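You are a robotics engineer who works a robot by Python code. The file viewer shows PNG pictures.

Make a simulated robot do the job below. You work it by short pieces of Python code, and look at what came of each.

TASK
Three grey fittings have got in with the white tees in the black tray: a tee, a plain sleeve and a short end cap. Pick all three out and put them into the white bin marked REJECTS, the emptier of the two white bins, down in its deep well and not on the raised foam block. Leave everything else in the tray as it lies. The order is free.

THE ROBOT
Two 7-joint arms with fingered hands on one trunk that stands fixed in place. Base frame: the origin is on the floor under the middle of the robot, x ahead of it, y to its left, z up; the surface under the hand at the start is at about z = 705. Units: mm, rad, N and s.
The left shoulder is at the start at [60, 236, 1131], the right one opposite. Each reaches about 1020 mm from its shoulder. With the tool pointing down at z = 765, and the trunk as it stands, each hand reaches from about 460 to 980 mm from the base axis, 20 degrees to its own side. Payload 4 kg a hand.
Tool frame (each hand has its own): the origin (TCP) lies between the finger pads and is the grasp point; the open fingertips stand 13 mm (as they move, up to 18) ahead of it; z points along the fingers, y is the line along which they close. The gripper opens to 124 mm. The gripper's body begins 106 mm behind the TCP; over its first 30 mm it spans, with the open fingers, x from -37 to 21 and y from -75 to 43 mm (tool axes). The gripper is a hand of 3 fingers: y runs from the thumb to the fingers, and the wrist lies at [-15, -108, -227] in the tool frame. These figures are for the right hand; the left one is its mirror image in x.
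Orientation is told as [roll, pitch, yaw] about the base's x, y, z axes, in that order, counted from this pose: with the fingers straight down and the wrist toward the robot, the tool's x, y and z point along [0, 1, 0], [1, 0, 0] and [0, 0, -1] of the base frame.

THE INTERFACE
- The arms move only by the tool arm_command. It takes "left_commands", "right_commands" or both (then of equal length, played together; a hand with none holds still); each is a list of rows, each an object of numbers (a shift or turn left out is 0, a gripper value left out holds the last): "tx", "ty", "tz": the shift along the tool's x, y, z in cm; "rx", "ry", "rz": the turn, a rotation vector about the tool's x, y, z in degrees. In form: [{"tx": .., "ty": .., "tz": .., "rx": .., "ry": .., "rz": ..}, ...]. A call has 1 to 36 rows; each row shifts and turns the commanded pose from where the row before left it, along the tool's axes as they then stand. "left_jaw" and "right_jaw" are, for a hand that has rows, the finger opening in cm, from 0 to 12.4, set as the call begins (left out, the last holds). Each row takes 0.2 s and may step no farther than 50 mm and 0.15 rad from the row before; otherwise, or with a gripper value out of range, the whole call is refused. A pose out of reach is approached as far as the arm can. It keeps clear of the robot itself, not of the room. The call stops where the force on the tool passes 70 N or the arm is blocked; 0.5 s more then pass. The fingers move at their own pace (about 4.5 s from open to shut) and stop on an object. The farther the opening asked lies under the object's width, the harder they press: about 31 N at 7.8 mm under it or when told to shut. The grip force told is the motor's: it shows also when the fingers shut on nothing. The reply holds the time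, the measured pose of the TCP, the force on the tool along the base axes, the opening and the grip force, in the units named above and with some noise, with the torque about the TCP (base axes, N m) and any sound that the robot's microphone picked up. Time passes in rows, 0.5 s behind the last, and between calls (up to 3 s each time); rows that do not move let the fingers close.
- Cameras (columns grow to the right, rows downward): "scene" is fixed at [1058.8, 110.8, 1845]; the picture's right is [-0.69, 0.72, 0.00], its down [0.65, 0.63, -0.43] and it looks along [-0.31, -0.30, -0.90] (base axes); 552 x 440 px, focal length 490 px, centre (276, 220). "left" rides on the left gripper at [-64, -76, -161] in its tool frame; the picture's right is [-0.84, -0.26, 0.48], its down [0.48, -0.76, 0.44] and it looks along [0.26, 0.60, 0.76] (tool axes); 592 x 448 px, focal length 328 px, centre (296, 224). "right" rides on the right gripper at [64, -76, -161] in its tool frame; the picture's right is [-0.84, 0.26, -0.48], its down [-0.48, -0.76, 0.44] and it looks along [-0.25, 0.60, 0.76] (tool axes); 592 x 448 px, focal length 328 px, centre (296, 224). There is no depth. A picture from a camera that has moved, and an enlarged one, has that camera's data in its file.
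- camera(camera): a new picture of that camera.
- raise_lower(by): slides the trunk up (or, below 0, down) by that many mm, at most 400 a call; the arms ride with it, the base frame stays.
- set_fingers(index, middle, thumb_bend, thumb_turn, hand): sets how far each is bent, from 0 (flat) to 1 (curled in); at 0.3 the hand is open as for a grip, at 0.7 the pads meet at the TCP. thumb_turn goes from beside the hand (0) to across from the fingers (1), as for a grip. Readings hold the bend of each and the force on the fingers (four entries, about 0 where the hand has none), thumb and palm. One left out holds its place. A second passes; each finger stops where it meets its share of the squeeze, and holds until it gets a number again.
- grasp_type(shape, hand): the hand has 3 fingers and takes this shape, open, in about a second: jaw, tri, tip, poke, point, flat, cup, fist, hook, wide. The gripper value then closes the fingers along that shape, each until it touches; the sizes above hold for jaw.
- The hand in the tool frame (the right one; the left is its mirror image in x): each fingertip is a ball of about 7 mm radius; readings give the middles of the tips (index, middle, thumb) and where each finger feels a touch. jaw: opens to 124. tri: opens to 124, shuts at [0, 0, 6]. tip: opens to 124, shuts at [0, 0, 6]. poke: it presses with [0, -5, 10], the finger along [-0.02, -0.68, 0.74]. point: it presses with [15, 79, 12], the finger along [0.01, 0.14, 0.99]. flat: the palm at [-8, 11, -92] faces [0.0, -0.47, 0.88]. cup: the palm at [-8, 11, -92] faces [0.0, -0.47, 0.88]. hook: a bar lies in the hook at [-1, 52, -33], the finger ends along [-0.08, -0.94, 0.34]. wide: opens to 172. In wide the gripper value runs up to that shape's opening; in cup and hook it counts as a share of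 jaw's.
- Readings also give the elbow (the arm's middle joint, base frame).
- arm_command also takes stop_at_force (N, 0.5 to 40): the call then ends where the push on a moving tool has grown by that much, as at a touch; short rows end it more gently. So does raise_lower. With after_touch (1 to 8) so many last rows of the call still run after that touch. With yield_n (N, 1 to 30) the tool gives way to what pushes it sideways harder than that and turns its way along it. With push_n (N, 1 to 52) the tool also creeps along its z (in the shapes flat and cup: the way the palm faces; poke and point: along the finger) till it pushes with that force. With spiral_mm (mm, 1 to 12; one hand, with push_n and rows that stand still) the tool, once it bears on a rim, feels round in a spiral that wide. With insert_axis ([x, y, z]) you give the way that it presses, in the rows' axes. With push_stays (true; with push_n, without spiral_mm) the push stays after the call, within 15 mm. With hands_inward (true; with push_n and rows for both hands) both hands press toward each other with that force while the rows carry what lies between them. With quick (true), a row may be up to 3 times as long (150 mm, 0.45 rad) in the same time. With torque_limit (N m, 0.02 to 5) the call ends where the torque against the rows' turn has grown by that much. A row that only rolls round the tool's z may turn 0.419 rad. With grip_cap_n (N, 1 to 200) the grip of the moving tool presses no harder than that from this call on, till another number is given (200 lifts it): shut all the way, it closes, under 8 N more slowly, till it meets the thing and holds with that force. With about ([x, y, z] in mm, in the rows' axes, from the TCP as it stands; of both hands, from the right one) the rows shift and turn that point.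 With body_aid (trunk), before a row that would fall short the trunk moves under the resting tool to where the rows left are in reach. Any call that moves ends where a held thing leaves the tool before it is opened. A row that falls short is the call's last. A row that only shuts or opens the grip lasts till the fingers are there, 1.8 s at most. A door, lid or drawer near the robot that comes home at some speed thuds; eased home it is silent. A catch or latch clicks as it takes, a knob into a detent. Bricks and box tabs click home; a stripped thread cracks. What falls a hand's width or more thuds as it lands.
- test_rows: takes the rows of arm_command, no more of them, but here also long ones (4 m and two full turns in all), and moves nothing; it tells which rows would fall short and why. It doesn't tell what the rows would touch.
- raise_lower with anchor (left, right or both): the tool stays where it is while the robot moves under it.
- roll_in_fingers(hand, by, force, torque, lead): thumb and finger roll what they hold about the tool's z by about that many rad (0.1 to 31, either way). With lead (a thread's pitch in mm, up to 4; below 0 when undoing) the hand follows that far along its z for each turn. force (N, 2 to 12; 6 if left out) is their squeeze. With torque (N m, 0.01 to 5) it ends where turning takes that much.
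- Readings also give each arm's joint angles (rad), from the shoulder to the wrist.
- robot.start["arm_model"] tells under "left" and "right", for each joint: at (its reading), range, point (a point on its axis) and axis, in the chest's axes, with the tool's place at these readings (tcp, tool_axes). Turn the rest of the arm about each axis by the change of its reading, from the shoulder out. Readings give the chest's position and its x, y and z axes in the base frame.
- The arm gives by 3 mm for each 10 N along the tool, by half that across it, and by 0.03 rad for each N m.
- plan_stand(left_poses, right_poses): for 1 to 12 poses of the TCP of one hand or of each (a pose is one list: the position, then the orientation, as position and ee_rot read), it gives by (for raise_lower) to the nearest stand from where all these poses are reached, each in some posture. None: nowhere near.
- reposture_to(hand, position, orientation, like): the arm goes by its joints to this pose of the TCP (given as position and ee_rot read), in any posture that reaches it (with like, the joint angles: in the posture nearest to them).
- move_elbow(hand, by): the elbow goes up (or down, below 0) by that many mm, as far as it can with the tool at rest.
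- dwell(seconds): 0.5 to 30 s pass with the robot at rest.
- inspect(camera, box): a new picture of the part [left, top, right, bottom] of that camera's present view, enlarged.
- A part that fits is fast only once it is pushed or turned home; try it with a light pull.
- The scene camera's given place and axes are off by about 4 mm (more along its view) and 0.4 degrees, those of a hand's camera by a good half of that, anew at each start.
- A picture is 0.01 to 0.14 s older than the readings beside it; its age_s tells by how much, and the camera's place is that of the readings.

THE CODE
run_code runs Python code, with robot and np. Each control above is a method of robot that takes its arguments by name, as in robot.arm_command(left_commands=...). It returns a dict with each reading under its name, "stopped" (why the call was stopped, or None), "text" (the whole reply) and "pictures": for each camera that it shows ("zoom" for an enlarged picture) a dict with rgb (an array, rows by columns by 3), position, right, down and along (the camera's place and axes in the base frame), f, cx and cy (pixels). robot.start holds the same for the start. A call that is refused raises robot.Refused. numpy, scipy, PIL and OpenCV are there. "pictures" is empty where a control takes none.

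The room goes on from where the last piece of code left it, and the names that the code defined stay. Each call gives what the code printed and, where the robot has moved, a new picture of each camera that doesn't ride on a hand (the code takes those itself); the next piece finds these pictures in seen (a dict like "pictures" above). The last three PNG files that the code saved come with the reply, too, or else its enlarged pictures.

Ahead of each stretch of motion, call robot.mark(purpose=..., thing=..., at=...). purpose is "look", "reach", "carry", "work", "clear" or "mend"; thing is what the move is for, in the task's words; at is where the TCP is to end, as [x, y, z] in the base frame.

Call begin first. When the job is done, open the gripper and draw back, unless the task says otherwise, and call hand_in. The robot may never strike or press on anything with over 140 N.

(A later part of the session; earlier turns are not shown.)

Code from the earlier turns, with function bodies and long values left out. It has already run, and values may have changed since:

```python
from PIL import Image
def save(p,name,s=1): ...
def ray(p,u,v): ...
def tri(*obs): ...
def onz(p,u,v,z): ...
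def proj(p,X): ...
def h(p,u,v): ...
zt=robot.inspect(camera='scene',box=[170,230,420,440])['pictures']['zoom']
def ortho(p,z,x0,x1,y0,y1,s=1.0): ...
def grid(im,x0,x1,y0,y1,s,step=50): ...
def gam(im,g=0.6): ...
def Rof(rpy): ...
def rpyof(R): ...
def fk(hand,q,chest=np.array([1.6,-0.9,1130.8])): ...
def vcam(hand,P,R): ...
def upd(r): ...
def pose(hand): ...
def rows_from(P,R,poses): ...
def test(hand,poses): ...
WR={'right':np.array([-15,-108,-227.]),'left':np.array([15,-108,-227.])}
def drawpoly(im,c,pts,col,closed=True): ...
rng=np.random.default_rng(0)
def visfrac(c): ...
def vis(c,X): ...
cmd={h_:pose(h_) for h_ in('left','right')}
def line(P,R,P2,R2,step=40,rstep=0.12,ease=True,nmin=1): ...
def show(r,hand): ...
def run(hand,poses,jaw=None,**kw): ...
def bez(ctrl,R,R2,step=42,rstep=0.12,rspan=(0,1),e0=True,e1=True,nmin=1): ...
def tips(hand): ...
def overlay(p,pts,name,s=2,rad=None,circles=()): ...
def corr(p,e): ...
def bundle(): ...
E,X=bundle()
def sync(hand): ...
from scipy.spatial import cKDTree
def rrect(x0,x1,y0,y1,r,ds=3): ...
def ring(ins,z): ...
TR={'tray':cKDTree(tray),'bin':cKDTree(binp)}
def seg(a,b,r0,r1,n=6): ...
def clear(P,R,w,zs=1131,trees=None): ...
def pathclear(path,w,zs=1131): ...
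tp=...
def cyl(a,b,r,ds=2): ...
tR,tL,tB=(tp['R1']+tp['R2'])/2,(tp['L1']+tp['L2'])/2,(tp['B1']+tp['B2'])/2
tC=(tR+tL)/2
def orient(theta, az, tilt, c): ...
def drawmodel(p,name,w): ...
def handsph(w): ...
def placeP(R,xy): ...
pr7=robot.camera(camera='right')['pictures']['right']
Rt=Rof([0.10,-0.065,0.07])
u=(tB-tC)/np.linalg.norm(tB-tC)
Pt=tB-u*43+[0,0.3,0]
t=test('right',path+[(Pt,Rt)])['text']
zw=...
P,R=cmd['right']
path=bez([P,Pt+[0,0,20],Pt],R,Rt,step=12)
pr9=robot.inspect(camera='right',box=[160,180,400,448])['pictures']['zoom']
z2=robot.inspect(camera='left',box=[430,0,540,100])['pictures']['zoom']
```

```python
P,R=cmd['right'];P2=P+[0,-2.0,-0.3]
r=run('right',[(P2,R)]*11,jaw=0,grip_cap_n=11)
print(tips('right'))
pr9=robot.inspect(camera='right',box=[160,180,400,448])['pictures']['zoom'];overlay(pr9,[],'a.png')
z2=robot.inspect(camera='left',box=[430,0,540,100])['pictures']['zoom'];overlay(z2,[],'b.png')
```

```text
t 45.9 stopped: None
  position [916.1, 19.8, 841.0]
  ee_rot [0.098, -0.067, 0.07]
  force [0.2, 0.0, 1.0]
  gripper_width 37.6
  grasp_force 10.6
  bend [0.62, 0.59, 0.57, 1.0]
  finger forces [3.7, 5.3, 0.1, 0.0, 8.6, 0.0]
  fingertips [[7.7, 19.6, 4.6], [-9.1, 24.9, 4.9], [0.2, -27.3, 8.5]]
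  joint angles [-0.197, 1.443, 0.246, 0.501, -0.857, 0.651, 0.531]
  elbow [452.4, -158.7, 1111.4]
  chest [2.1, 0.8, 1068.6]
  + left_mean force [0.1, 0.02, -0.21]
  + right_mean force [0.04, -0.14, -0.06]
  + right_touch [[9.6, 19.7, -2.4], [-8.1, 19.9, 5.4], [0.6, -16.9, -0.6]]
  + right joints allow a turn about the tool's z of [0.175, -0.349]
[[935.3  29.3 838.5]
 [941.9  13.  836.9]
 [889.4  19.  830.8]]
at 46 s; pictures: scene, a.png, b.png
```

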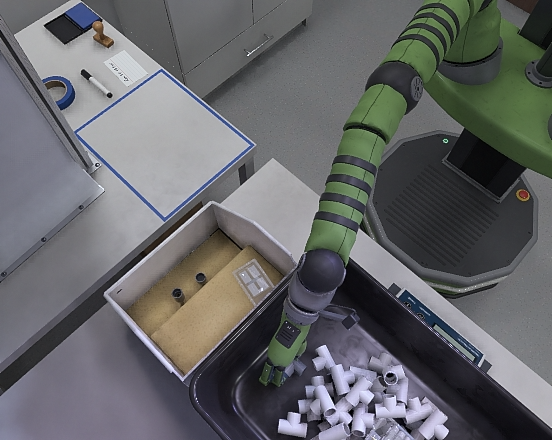

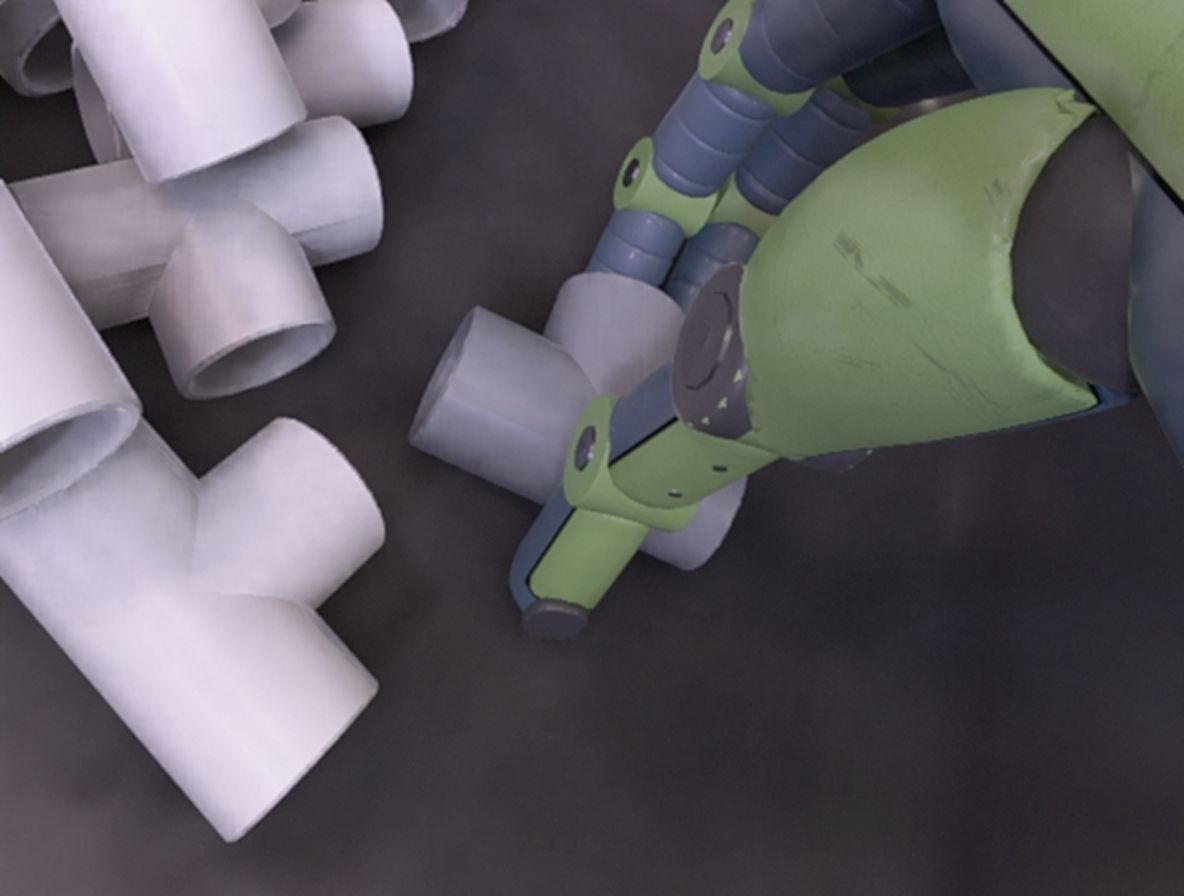

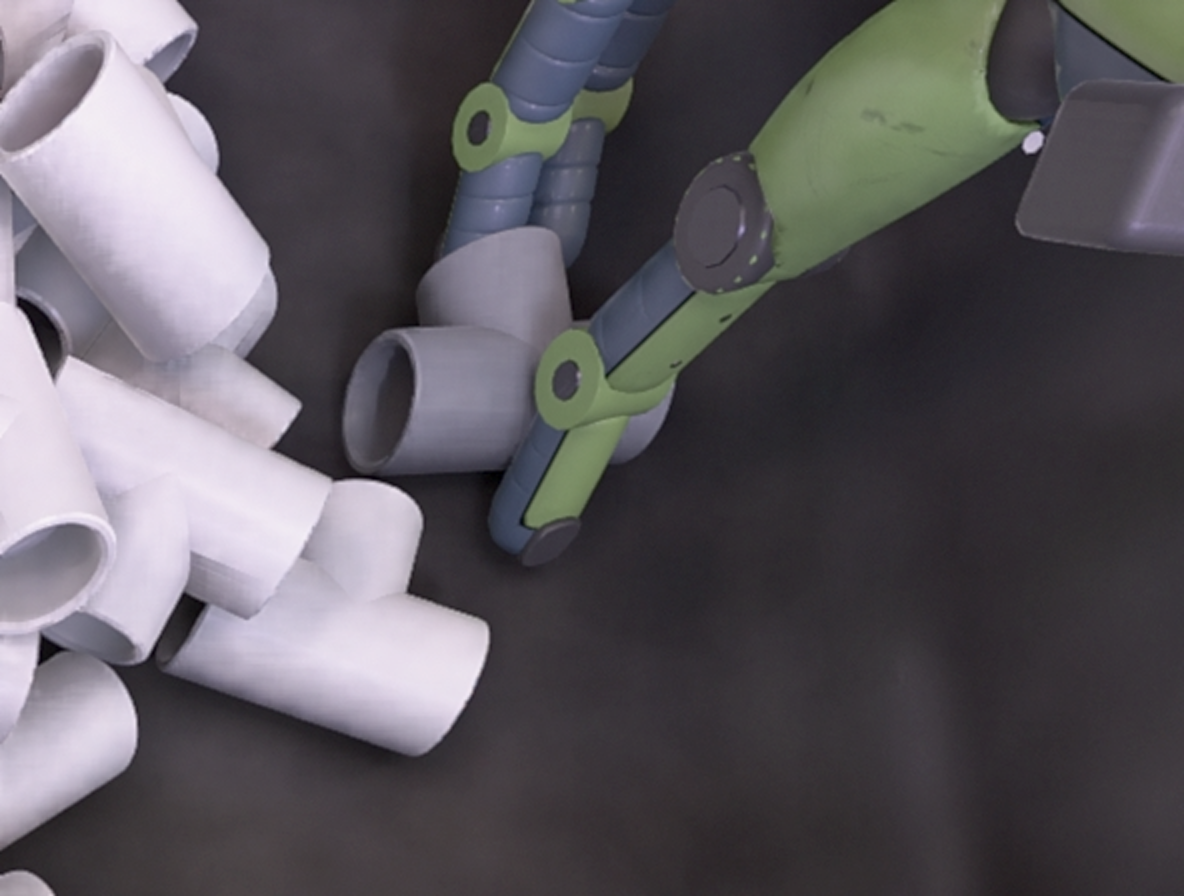

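```python
cw=corr(zw,E['s']);slw=onz(*h(cw,438,556),750.5);capw=onz(*h(cw,644,415),735);print(slw,capw,'floor edge',onz(*h(cw,190,527),715),onz(*h(cw,440,307),715))
TR['slw']=cKDTree(cyl([*slw[:2],715],slw+[.01,0,0],12.6));TR.pop('tee')
Pm,Rm=pose('right')
teeW=np.vstack([cyl([913,-3.8,835.5],[911,48.8,835.5],12.2,4),cyl([912,22.5,835.5],[938,23.5,836],12.2,4)]);teeT=(teeW-Pm)@Rm
well={k:TR[k] for k in('bin','capw','slw')}
def teeclear(P,R,trees): 
    Q=P+teeT[::3]@R.T;return round(float(min(t.query(Q)[0].min() for t in trees.values())),1)
res=[]
for i in range(9000):
    rpy=[rng.uniform(-0.1,.12),rng.uniform(-.17,-.03),rng.uniform(-.35,.3)];R=Rof(rpy)
    Pq=np.array([rng.uniform(885,955),rng.uniform(-325,-300),716-(teeT@R.T)[:,2].min()])
    if np.linalg.norm(Pq+R@WR['right']-[60.4,-234.5,1070])>766: continue
    c=clear(Pq,R,56,1070,well);m=min(v for k,v in c.items() if k!='reach')
    if m>6:
        tc=teeclear(Pq,R,well);res.append((min(m-3,tc),tc,np.round(rpy,2).tolist(),Pq,c))
res.sort(key=lambda a:-a[0])
for r_ in res[:10]: print(r_)
```

```text
[ 969.6 -281.1  750.5] [ 904.  -276.5  735. ] floor edge [1007.9 -348.2  715. ] [ 919.2 -347.3  715. ]
(4.5, 4.8, [0.01, -0.16, 0.07], array([ 945.7, -316.5,  736.5]), {'fing': 7.5, 'thumb': 17.9, 'palm': 7.8, 'cam': 30.9, 'fore': 42.3, 'reach': 763.1})
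(4.3, 7.3, [-0.08, -0.14, -0.05], array([ 937.2, -314. ,  738.7]), {'fing': 7.3, 'thumb': 15.3, 'palm': 19.3, 'cam': 34.6, 'fore': 25.0, 'reach': 752.1})
(3.9000000000000004, 4.6, [-0.09, -0.12, 0.05], array([ 945. , -314.8,  738.9]), {'fing': 6.9, 'thumb': 20.4, 'palm': 20.2, 'cam': 37.7, 'fore': 34.7, 'reach': 764.4})
(3.9000000000000004, 4.6, [-0.1, -0.13, 0.02], array([ 937.1, -316.2,  739.1]), {'fing': 6.9, 'thumb': 19.7, 'palm': 19.6, 'cam': 30.6, 'fore': 31.2, 'reach': 754.6})
(3.7, 5.5, [0.01, -0.15, 0.09], array([ 944.8, -316.6,  736.4]), {'fing': 6.7, 'thumb': 17.4, 'palm': 7.5, 'cam': 30.4, 'fore': 44.7, 'reach': 764.6})
(3.7, 5.1, [-0.09, -0.12, -0.04], array([ 936.3, -316. ,  739.1]), {'fing': 6.7, 'thumb': 17.7, 'palm': 19.6, 'cam': 36.0, 'fore': 27.5, 'reach': 754.8})
(3.7, 3.8, [-0.05, -0.15, -0.04], array([ 942.4, -312.3,  737.9]), {'fing': 6.7, 'thumb': 14.6, 'palm': 18.1, 'cam': 37.1, 'fore': 26.6, 'reach': 755.5})
(3.5, 5.0, [-0.06, -0.15, -0.01], array([ 935.2, -316.4,  738.2]), {'fing': 6.5, 'thumb': 18.7, 'palm': 15.5, 'cam': 26.8, 'fore': 29.1, 'reach': 748.1})
(3.5, 4.7, [-0.04, -0.17, -0.01], array([ 943.3, -315.6,  737.7]), {'fing': 6.5, 'thumb': 19.0, 'palm': 13.8, 'cam': 32.5, 'fore': 29.8, 'reach': 754.1})
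(3.4000000000000004, 3.9, [-0.02, -0.09, 0.04], array([ 938.2, -317.7,  737.2]), {'fing': 6.4, 'thumb': 18.6, 'palm': 10.5, 'cam': 34.7, 'fore': 44.7, 'reach': 764.9})
at 46 s; pictures: none, as the robot has not moved
```

```python
Rq=Rof([-0.04,-0.12,-0.06]);Pq=np.array([938,-313.5,716-(teeT@Rq.T)[:,2].min()]);print(Pq,clear(Pq,Rq,56,1070,well),teeclear(Pq,Rq,well))
P,R=cmd['right']
path=bez([P,P+[-3,-4,150],[895,5,1040],[895,-100,1090],[930,-330,1070],Pq+[0,6,170],Pq+[0,0,32]],R,Rq,rspan=(0.2,0.8))
for p,R_ in path: print(p,clear(p,R_,38,1070),teeclear(p,R_,TR))
t=test('right',path+[(Pq-[0,0,4],Rq)])['text'];print(t)
pc=pathclear(path,38,1070)
if t.startswith('every') and pc['reach']<769 and min(teeclear(p,R_,TR) for p,R_ in path)>5:
    robot.mark(purpose='carry',thing='grey tee',at=Pq.tolist())
    r=run('right',path)
    pr10=robot.camera(camera='right')['pictures']['right'];overlay(pr10,[],'a.png')
    z3=robot.inspect(camera='scene',box=[130,230,250,330])['pictures']['zoom'];overlay(z3,[],'b.png')
```

```text
[ 938.  -313.5  737.7] {'fing': 5.3, 'thumb': 14.7, 'palm': 16.0, 'cam': 38.2, 'fore': 30.1, 'reach': 756.5} 8.0
[916.5  20.6 856.4] {'fing': 37.7, 'thumb': 21.3, 'palm': 43.3, 'cam': 82.9, 'fore': 85.4, 'reach': 765.8} 16.2
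[915.8  19.7 876.4] {'fing': 46.2, 'thumb': 30.3, 'palm': 53.4, 'cam': 97.4, 'fore': 103.0, 'reach': 765.2} 23.4
[914.5  17.9 900.7] {'fing': 55.4, 'thumb': 48.4, 'palm': 65.9, 'cam': 116.3, 'fore': 124.3, 'reach': 764.6} 41.6
[912.6  14.1 928.6] {'fing': 58.7, 'thumb': 66.4, 'palm': 84.1, 'cam': 139.1, 'fore': 148.6, 'reach': 763.9} 50.6
[910.    5.9 958.9] {'fing': 60.4, 'thumb': 64.3, 'palm': 105.7, 'cam': 164.3, 'fore': 175.0, 'reach': 763.0} 48.6
[907.4 -10.2 989.1] {'fing': 58.4, 'thumb': 59.5, 'palm': 128.4, 'cam': 189.7, 'fore': 201.7, 'reach': 761.0} 44.5
[ 905.7  -36.5 1014.4] {'fing': 63.0, 'thumb': 59.9, 'palm': 148.6, 'cam': 211.2, 'fore': 225.3, 'reach': 757.8} 52.9
[ 905.8  -71.1 1031. ] {'fing': 74.2, 'thumb': 67.1, 'palm': 164.5, 'cam': 226.9, 'fore': 243.3, 'reach': 754.3} 67.5
[ 907.7 -110.  1038.4] {'fing': 86.7, 'thumb': 82.0, 'palm': 177.9, 'cam': 237.0, 'fore': 256.0, 'reach': 751.2} 74.1
[ 911.  -150.4 1037.2] {'fing': 103.7, 'thumb': 102.4, 'palm': 189.5, 'cam': 234.2, 'fore': 264.3, 'reach': 748.8} 86.2
[ 915.3 -189.8 1027.6] {'fing': 124.8, 'thumb': 125.8, 'palm': 199.4, 'cam': 228.2, 'fore': 258.9, 'reach': 747.1} 106.0
[ 920.1 -225.9 1010. ] {'fing': 136.5, 'thumb': 126.1, 'palm': 200.8, 'cam': 219.0, 'fore': 243.5, 'reach': 745.9} 128.7
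[ 924.9 -256.3  985. ] {'fing': 121.8, 'thumb': 124.5, 'palm': 183.5, 'cam': 197.0, 'fore': 223.5, 'reach': 745.0} 137.1
[ 929.1 -279.4  954.6] {'fing': 111.1, 'thumb': 123.9, 'palm': 164.3, 'cam': 167.0, 'fore': 199.5, 'reach': 744.2} 118.3
[ 932.4 -294.9  921.5] {'fing': 95.5, 'thumb': 93.8, 'palm': 144.1, 'cam': 135.2, 'fore': 173.0, 'reach': 743.5} 84.7
[ 934.8 -304.1  888.5] {'fing': 62.9, 'thumb': 63.5, 'palm': 123.6, 'cam': 105.2, 'fore': 146.4, 'reach': 743.6} 51.5
[ 936.4 -309.   857.4] {'fing': 37.6, 'thumb': 43.8, 'palm': 103.6, 'cam': 79.7, 'fore': 122.3, 'reach': 744.9} 26.0
[ 937.3 -311.3  829.2] {'fing': 26.7, 'thumb': 36.4, 'palm': 85.0, 'cam': 59.7, 'fore': 101.2, 'reach': 746.6} 17.7
[ 937.8 -312.4  804.9] {'fing': 21.6, 'thumb': 31.3, 'palm': 64.1, 'cam': 46.6, 'fore': 82.7, 'reach': 748.5} 12.7
[ 938.  -313.   784.8] {'fing': 13.5, 'thumb': 27.5, 'palm': 46.5, 'cam': 40.3, 'fore': 67.3, 'reach': 750.4} 8.8
[ 938.  -313.5  769.7] {'fing': 10.5, 'thumb': 26.0, 'palm': 34.1, 'cam': 38.3, 'fore': 55.6, 'reach': 752.1} 8.0
every row is in reach
right fingertips at the last pose, as now bent (base frame): [[960.0, -307.0, 730.0], [964.0, -323.0, 730.0], [912.0, -311.0, 720.0]]
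t 50.6 stopped: stopped in row 21 (right hand): the held thing left the tool; the commanded pose is now the measured one
  position [939.4, -314.3, 768.0]
  ee_rot [-0.037, -0.122, -0.059]
  force [-0.2, 0.0, 0.2]
  gripper_width 14.1
  grasp_force 0.0
  bend [0.65, 0.66, 0.65, 1.0]
  finger forces [0.0, 0.0, 0.0, 0.0, 0.0, 0.0]
  fingertips [[7.7, 14.1, 4.4], [-9.1, 14.6, 4.9], [0.2, -14.8, 7.4]]
  joint angles [0.201, 1.319, 0.19, 0.684, -0.92, 0.412, 0.394]
  elbow [447.2, -323.3, 1100.6]
  chest [3.8, 1.2, 1069.7]
  + right joints allow a turn about the tool's z of [0.698, -0.349]
  + stopped in row 21 (right hand) the held thing left the tool; the commanded pose is now the measured one
at 51 s; pictures: scene, a.png, b.png
```

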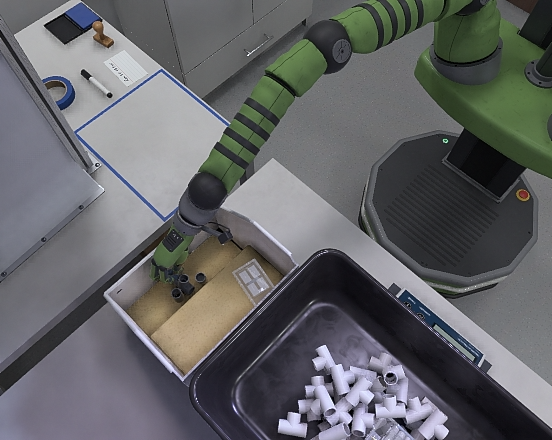

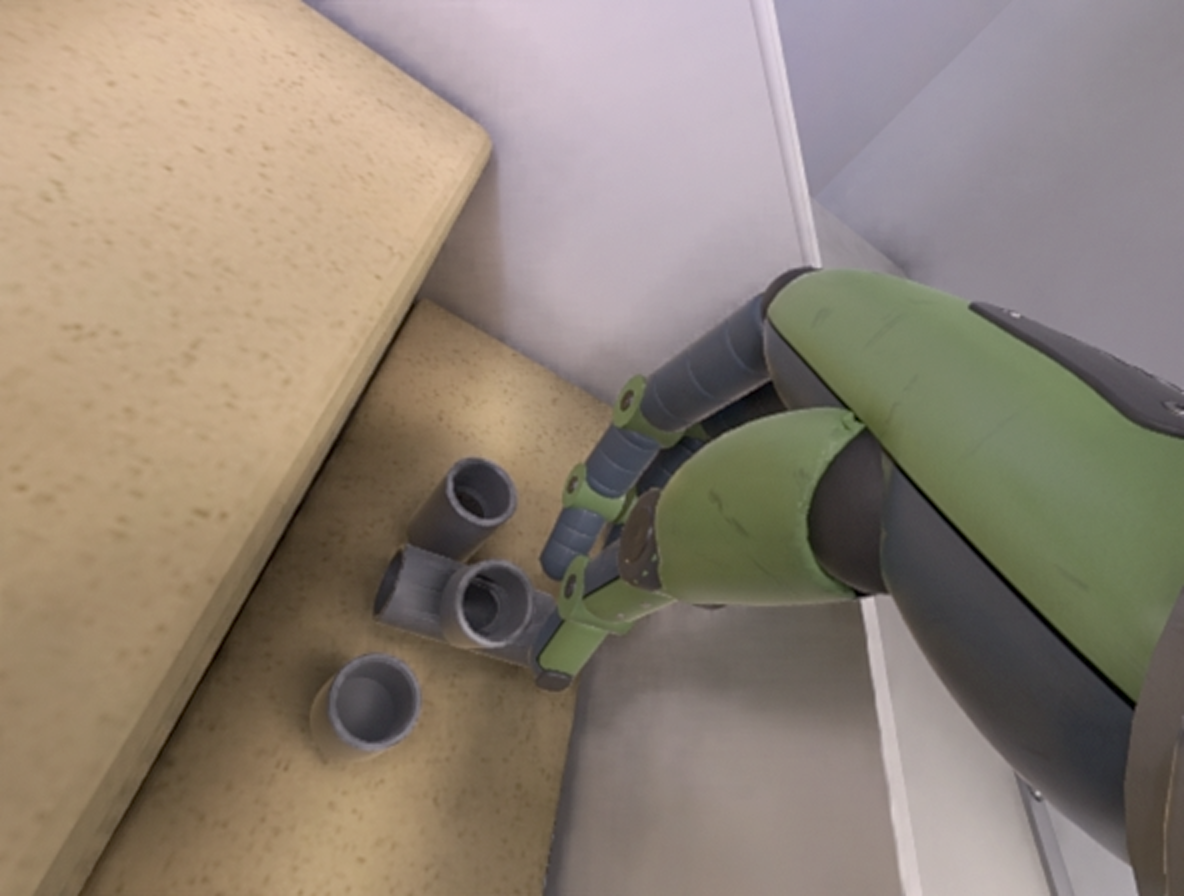

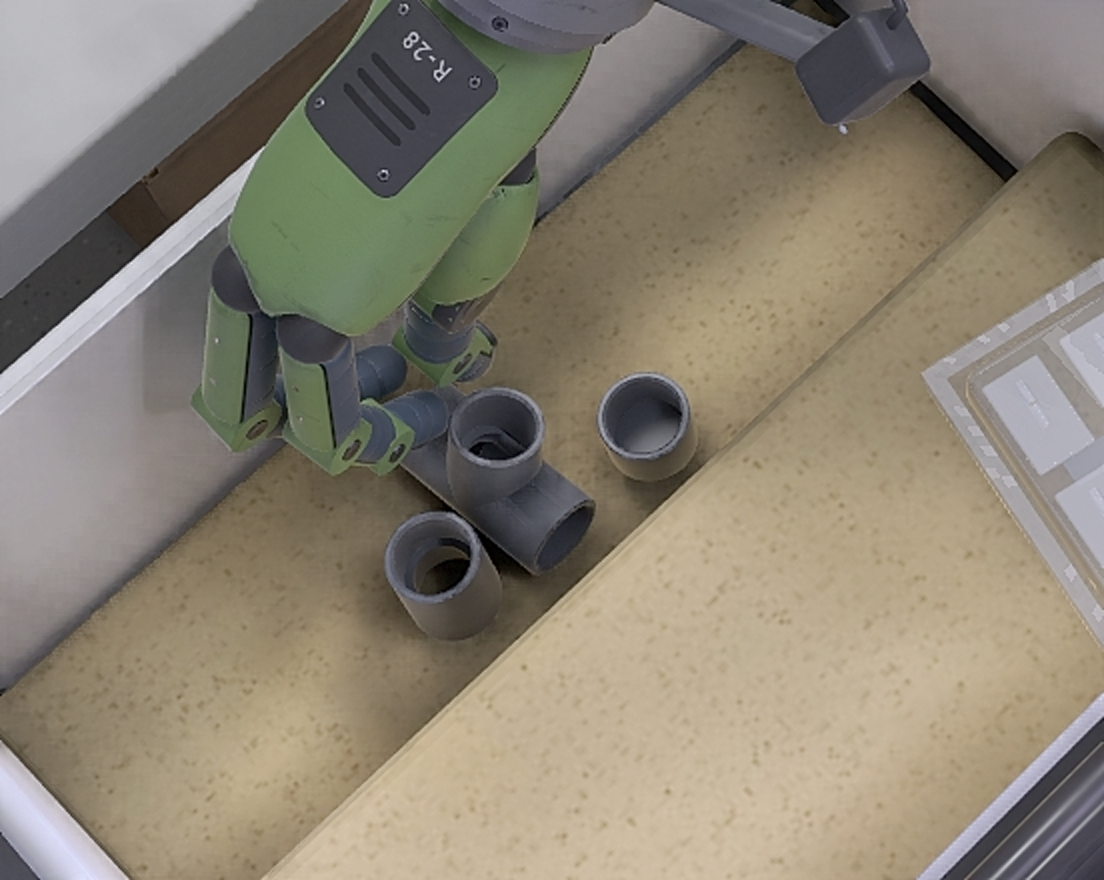

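```python
print(r['text'][-600:])
P,R=cmd['right'];Pe=np.array([830,-305,1030.])
path=bez([P,P+[0,10,150],[915,-303,1000],Pe],R,R)
print([clear(p,R_,min(124,14+6*(i+3)),1070) for i,(p,R_) in enumerate(path)][:4],pathclear(path[4:],124,1070))
t=test('right',path)['text'];print(t)
if t.startswith('every'):
    robot.mark(purpose='clear',thing='grey tee',at=Pe.tolist())
    r=run('right',path,jaw=100)
    ze=robot.inspect(camera='scene',box=[90,185,320,400])['pictures']['zoom'];save(ze,'a.png',2)
    zt3=robot.inspect(camera='scene',box=[170,230,420,440])['pictures']['zoom']
    Image.fromarray(np.hstack([zt['rgb'],zt3['rgb'],np.clip(3*np.abs(zt['rgb'].astype(int)-zt3['rgb']),0,255).astype(np.uint8)])).save('b.png')
    pe=robot.camera(camera='left')['pictures']['left'];save(pe,'l.png',2)
```

```text
aw
right_bend: [0.65, 0.66, 0.65, 1.0]
right_finger forces: [0.0, 0.0, 0.0, 0.0, 0.0, 0.0]
right_fingertips: [[7.7, 14.1, 4.4], [-9.1, 14.6, 4.9], [0.2, -14.8, 7.4]]
right_joint angles: [0.201, 1.319, 0.19, 0.684, -0.92, 0.412, 0.394]
right_elbow: [447.2, -323.3, 1100.6]
right joints allow a turn about the tool's z of: [0.698, -0.349]
trunk travel left (down, up): [-433.0, 157.0]
chest position: [3.8, 1.2, 1069.7]
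chest axes: [[1.0, 0.0, -0.0027], [0.0, 1.0, -0.0003], [0.0027, 0.0003, 1.0]]
stopped in row 21 (right hand): the held thing left the tool; the commanded pose is now the measured one
[{'fing': 13.3, 'thumb': 27.2, 'palm': 46.6, 'cam': 41.3, 'fore': 68.0, 'reach': 751.3}, {'fing': 23.6, 'thumb': 33.2, 'palm': 70.1, 'cam': 49.9, 'fore': 87.5, 'reach': 748.5}, {'fing': 31.2, 'thumb': 40.7, 'palm': 94.3, 'cam': 69.3, 'fore': 112.0, 'reach': 745.1}, {'fing': 54.9, 'thumb': 55.7, 'palm': 118.7, 'cam': 97.3, 'fore': 141.5, 'reach': 741.0}] {'fing': 83.1, 'thumb': 73.1, 'palm': 142.9, 'cam': 129.7, 'fore': 174.4, 'reach': 735.2}
every row is in reach
right fingertips at the last pose, as now bent (base frame): [[838.0, -298.0, 1025.0], [837.0, -315.0, 1026.0], [819.0, -305.0, 1020.0]]
t 53.6 stopped: None
  position [828.2, -304.5, 1029.0]
  ee_rot [-0.037, -0.124, -0.059]
  force [0.2, 0.1, -0.2]
  gripper_width 101.2
  grasp_force 0.1
  bend [0.38, 0.38, 0.37, 0.99]
  finger forces [0.0, 0.1, 0.0, 0.1, 0.0, 0.1]
  fingertips [[7.6, 57.0, 4.9], [-9.0, 57.6, 4.3], [0.4, -57.4, 3.9]]
  joint angles [0.113, 0.658, 0.173, 1.311, -0.916, 0.522, 0.546]
  elbow [333.0, -360.4, 1338.0]
  chest [3.4, 1.2, 1069.4]
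  + right joints allow a turn about the tool's z of [1.745, -1.396]
at 54 s; pictures: scene, a.png, b.png, l.png
```

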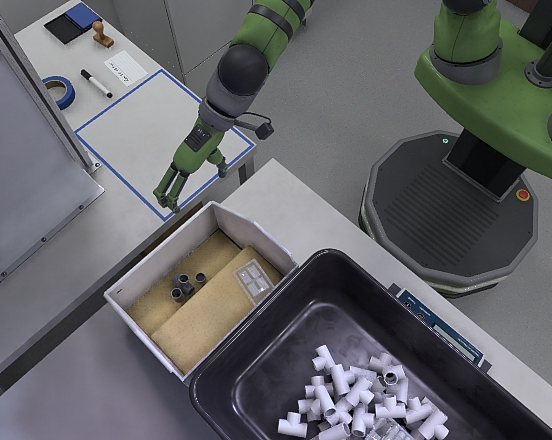

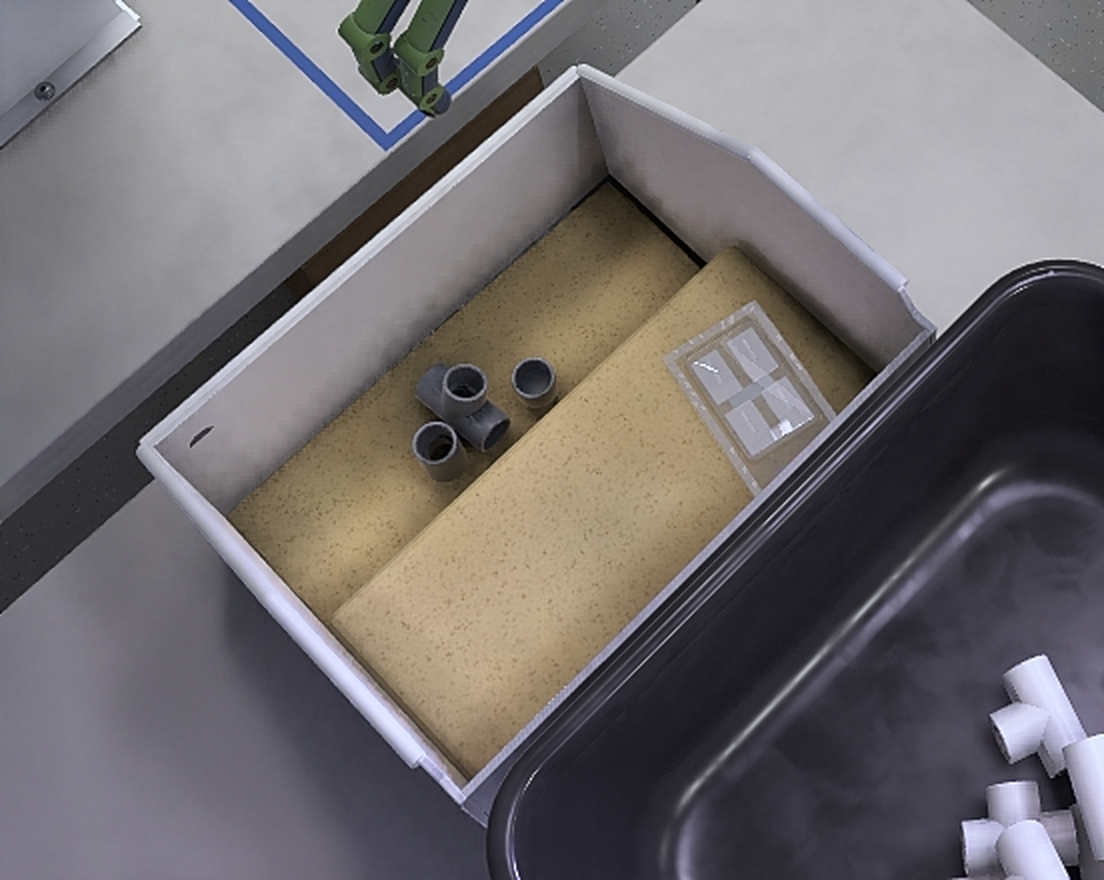

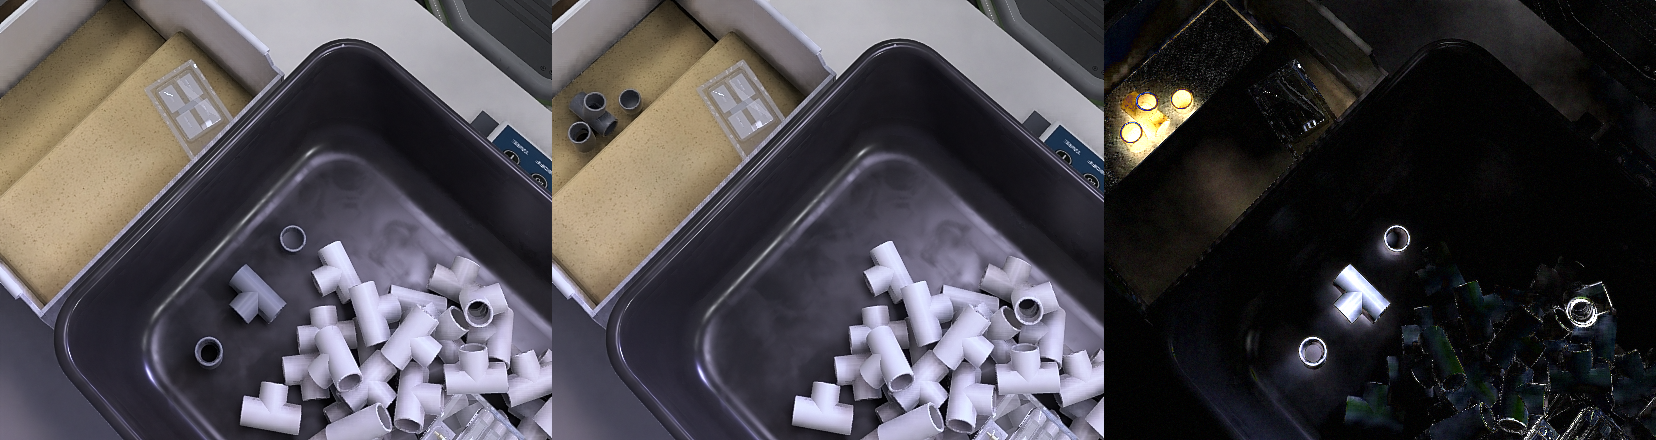

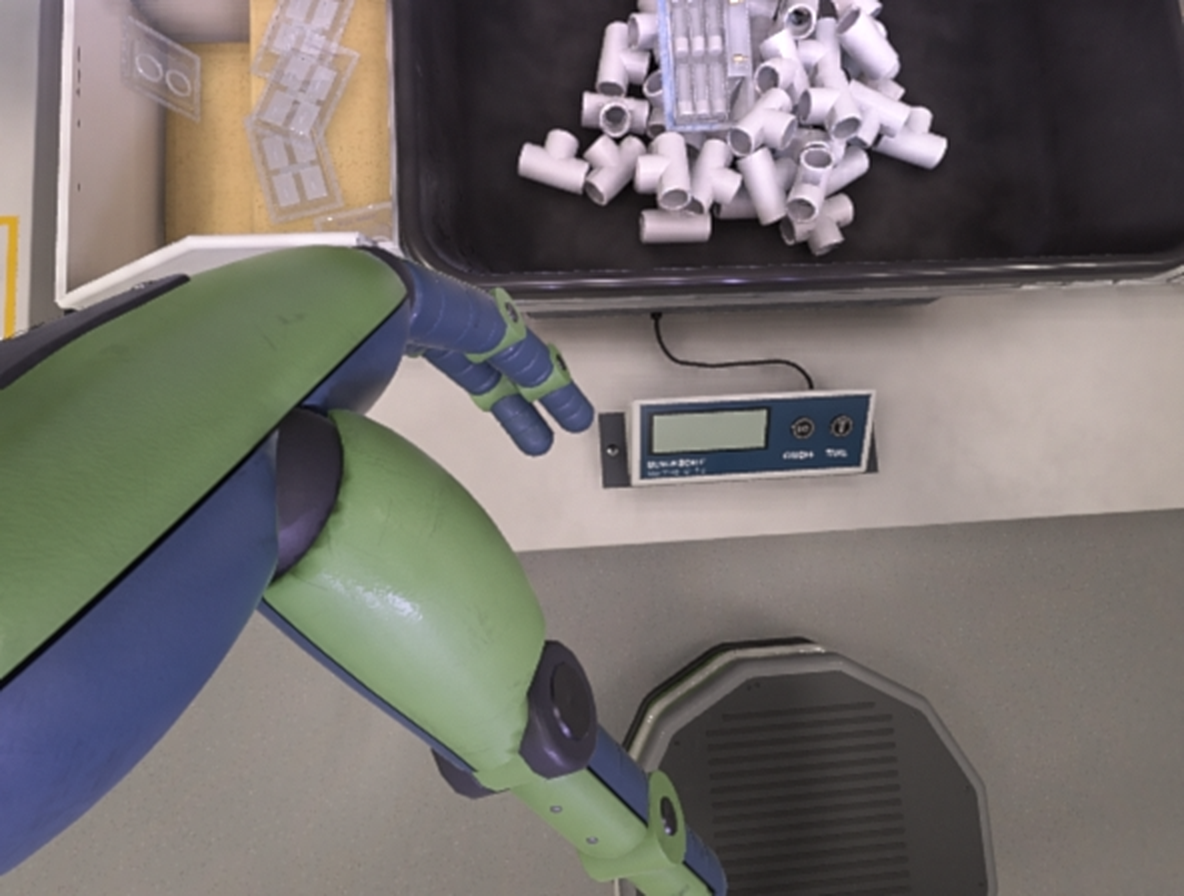

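Request:
hand_in()

```text
Handed in.
```

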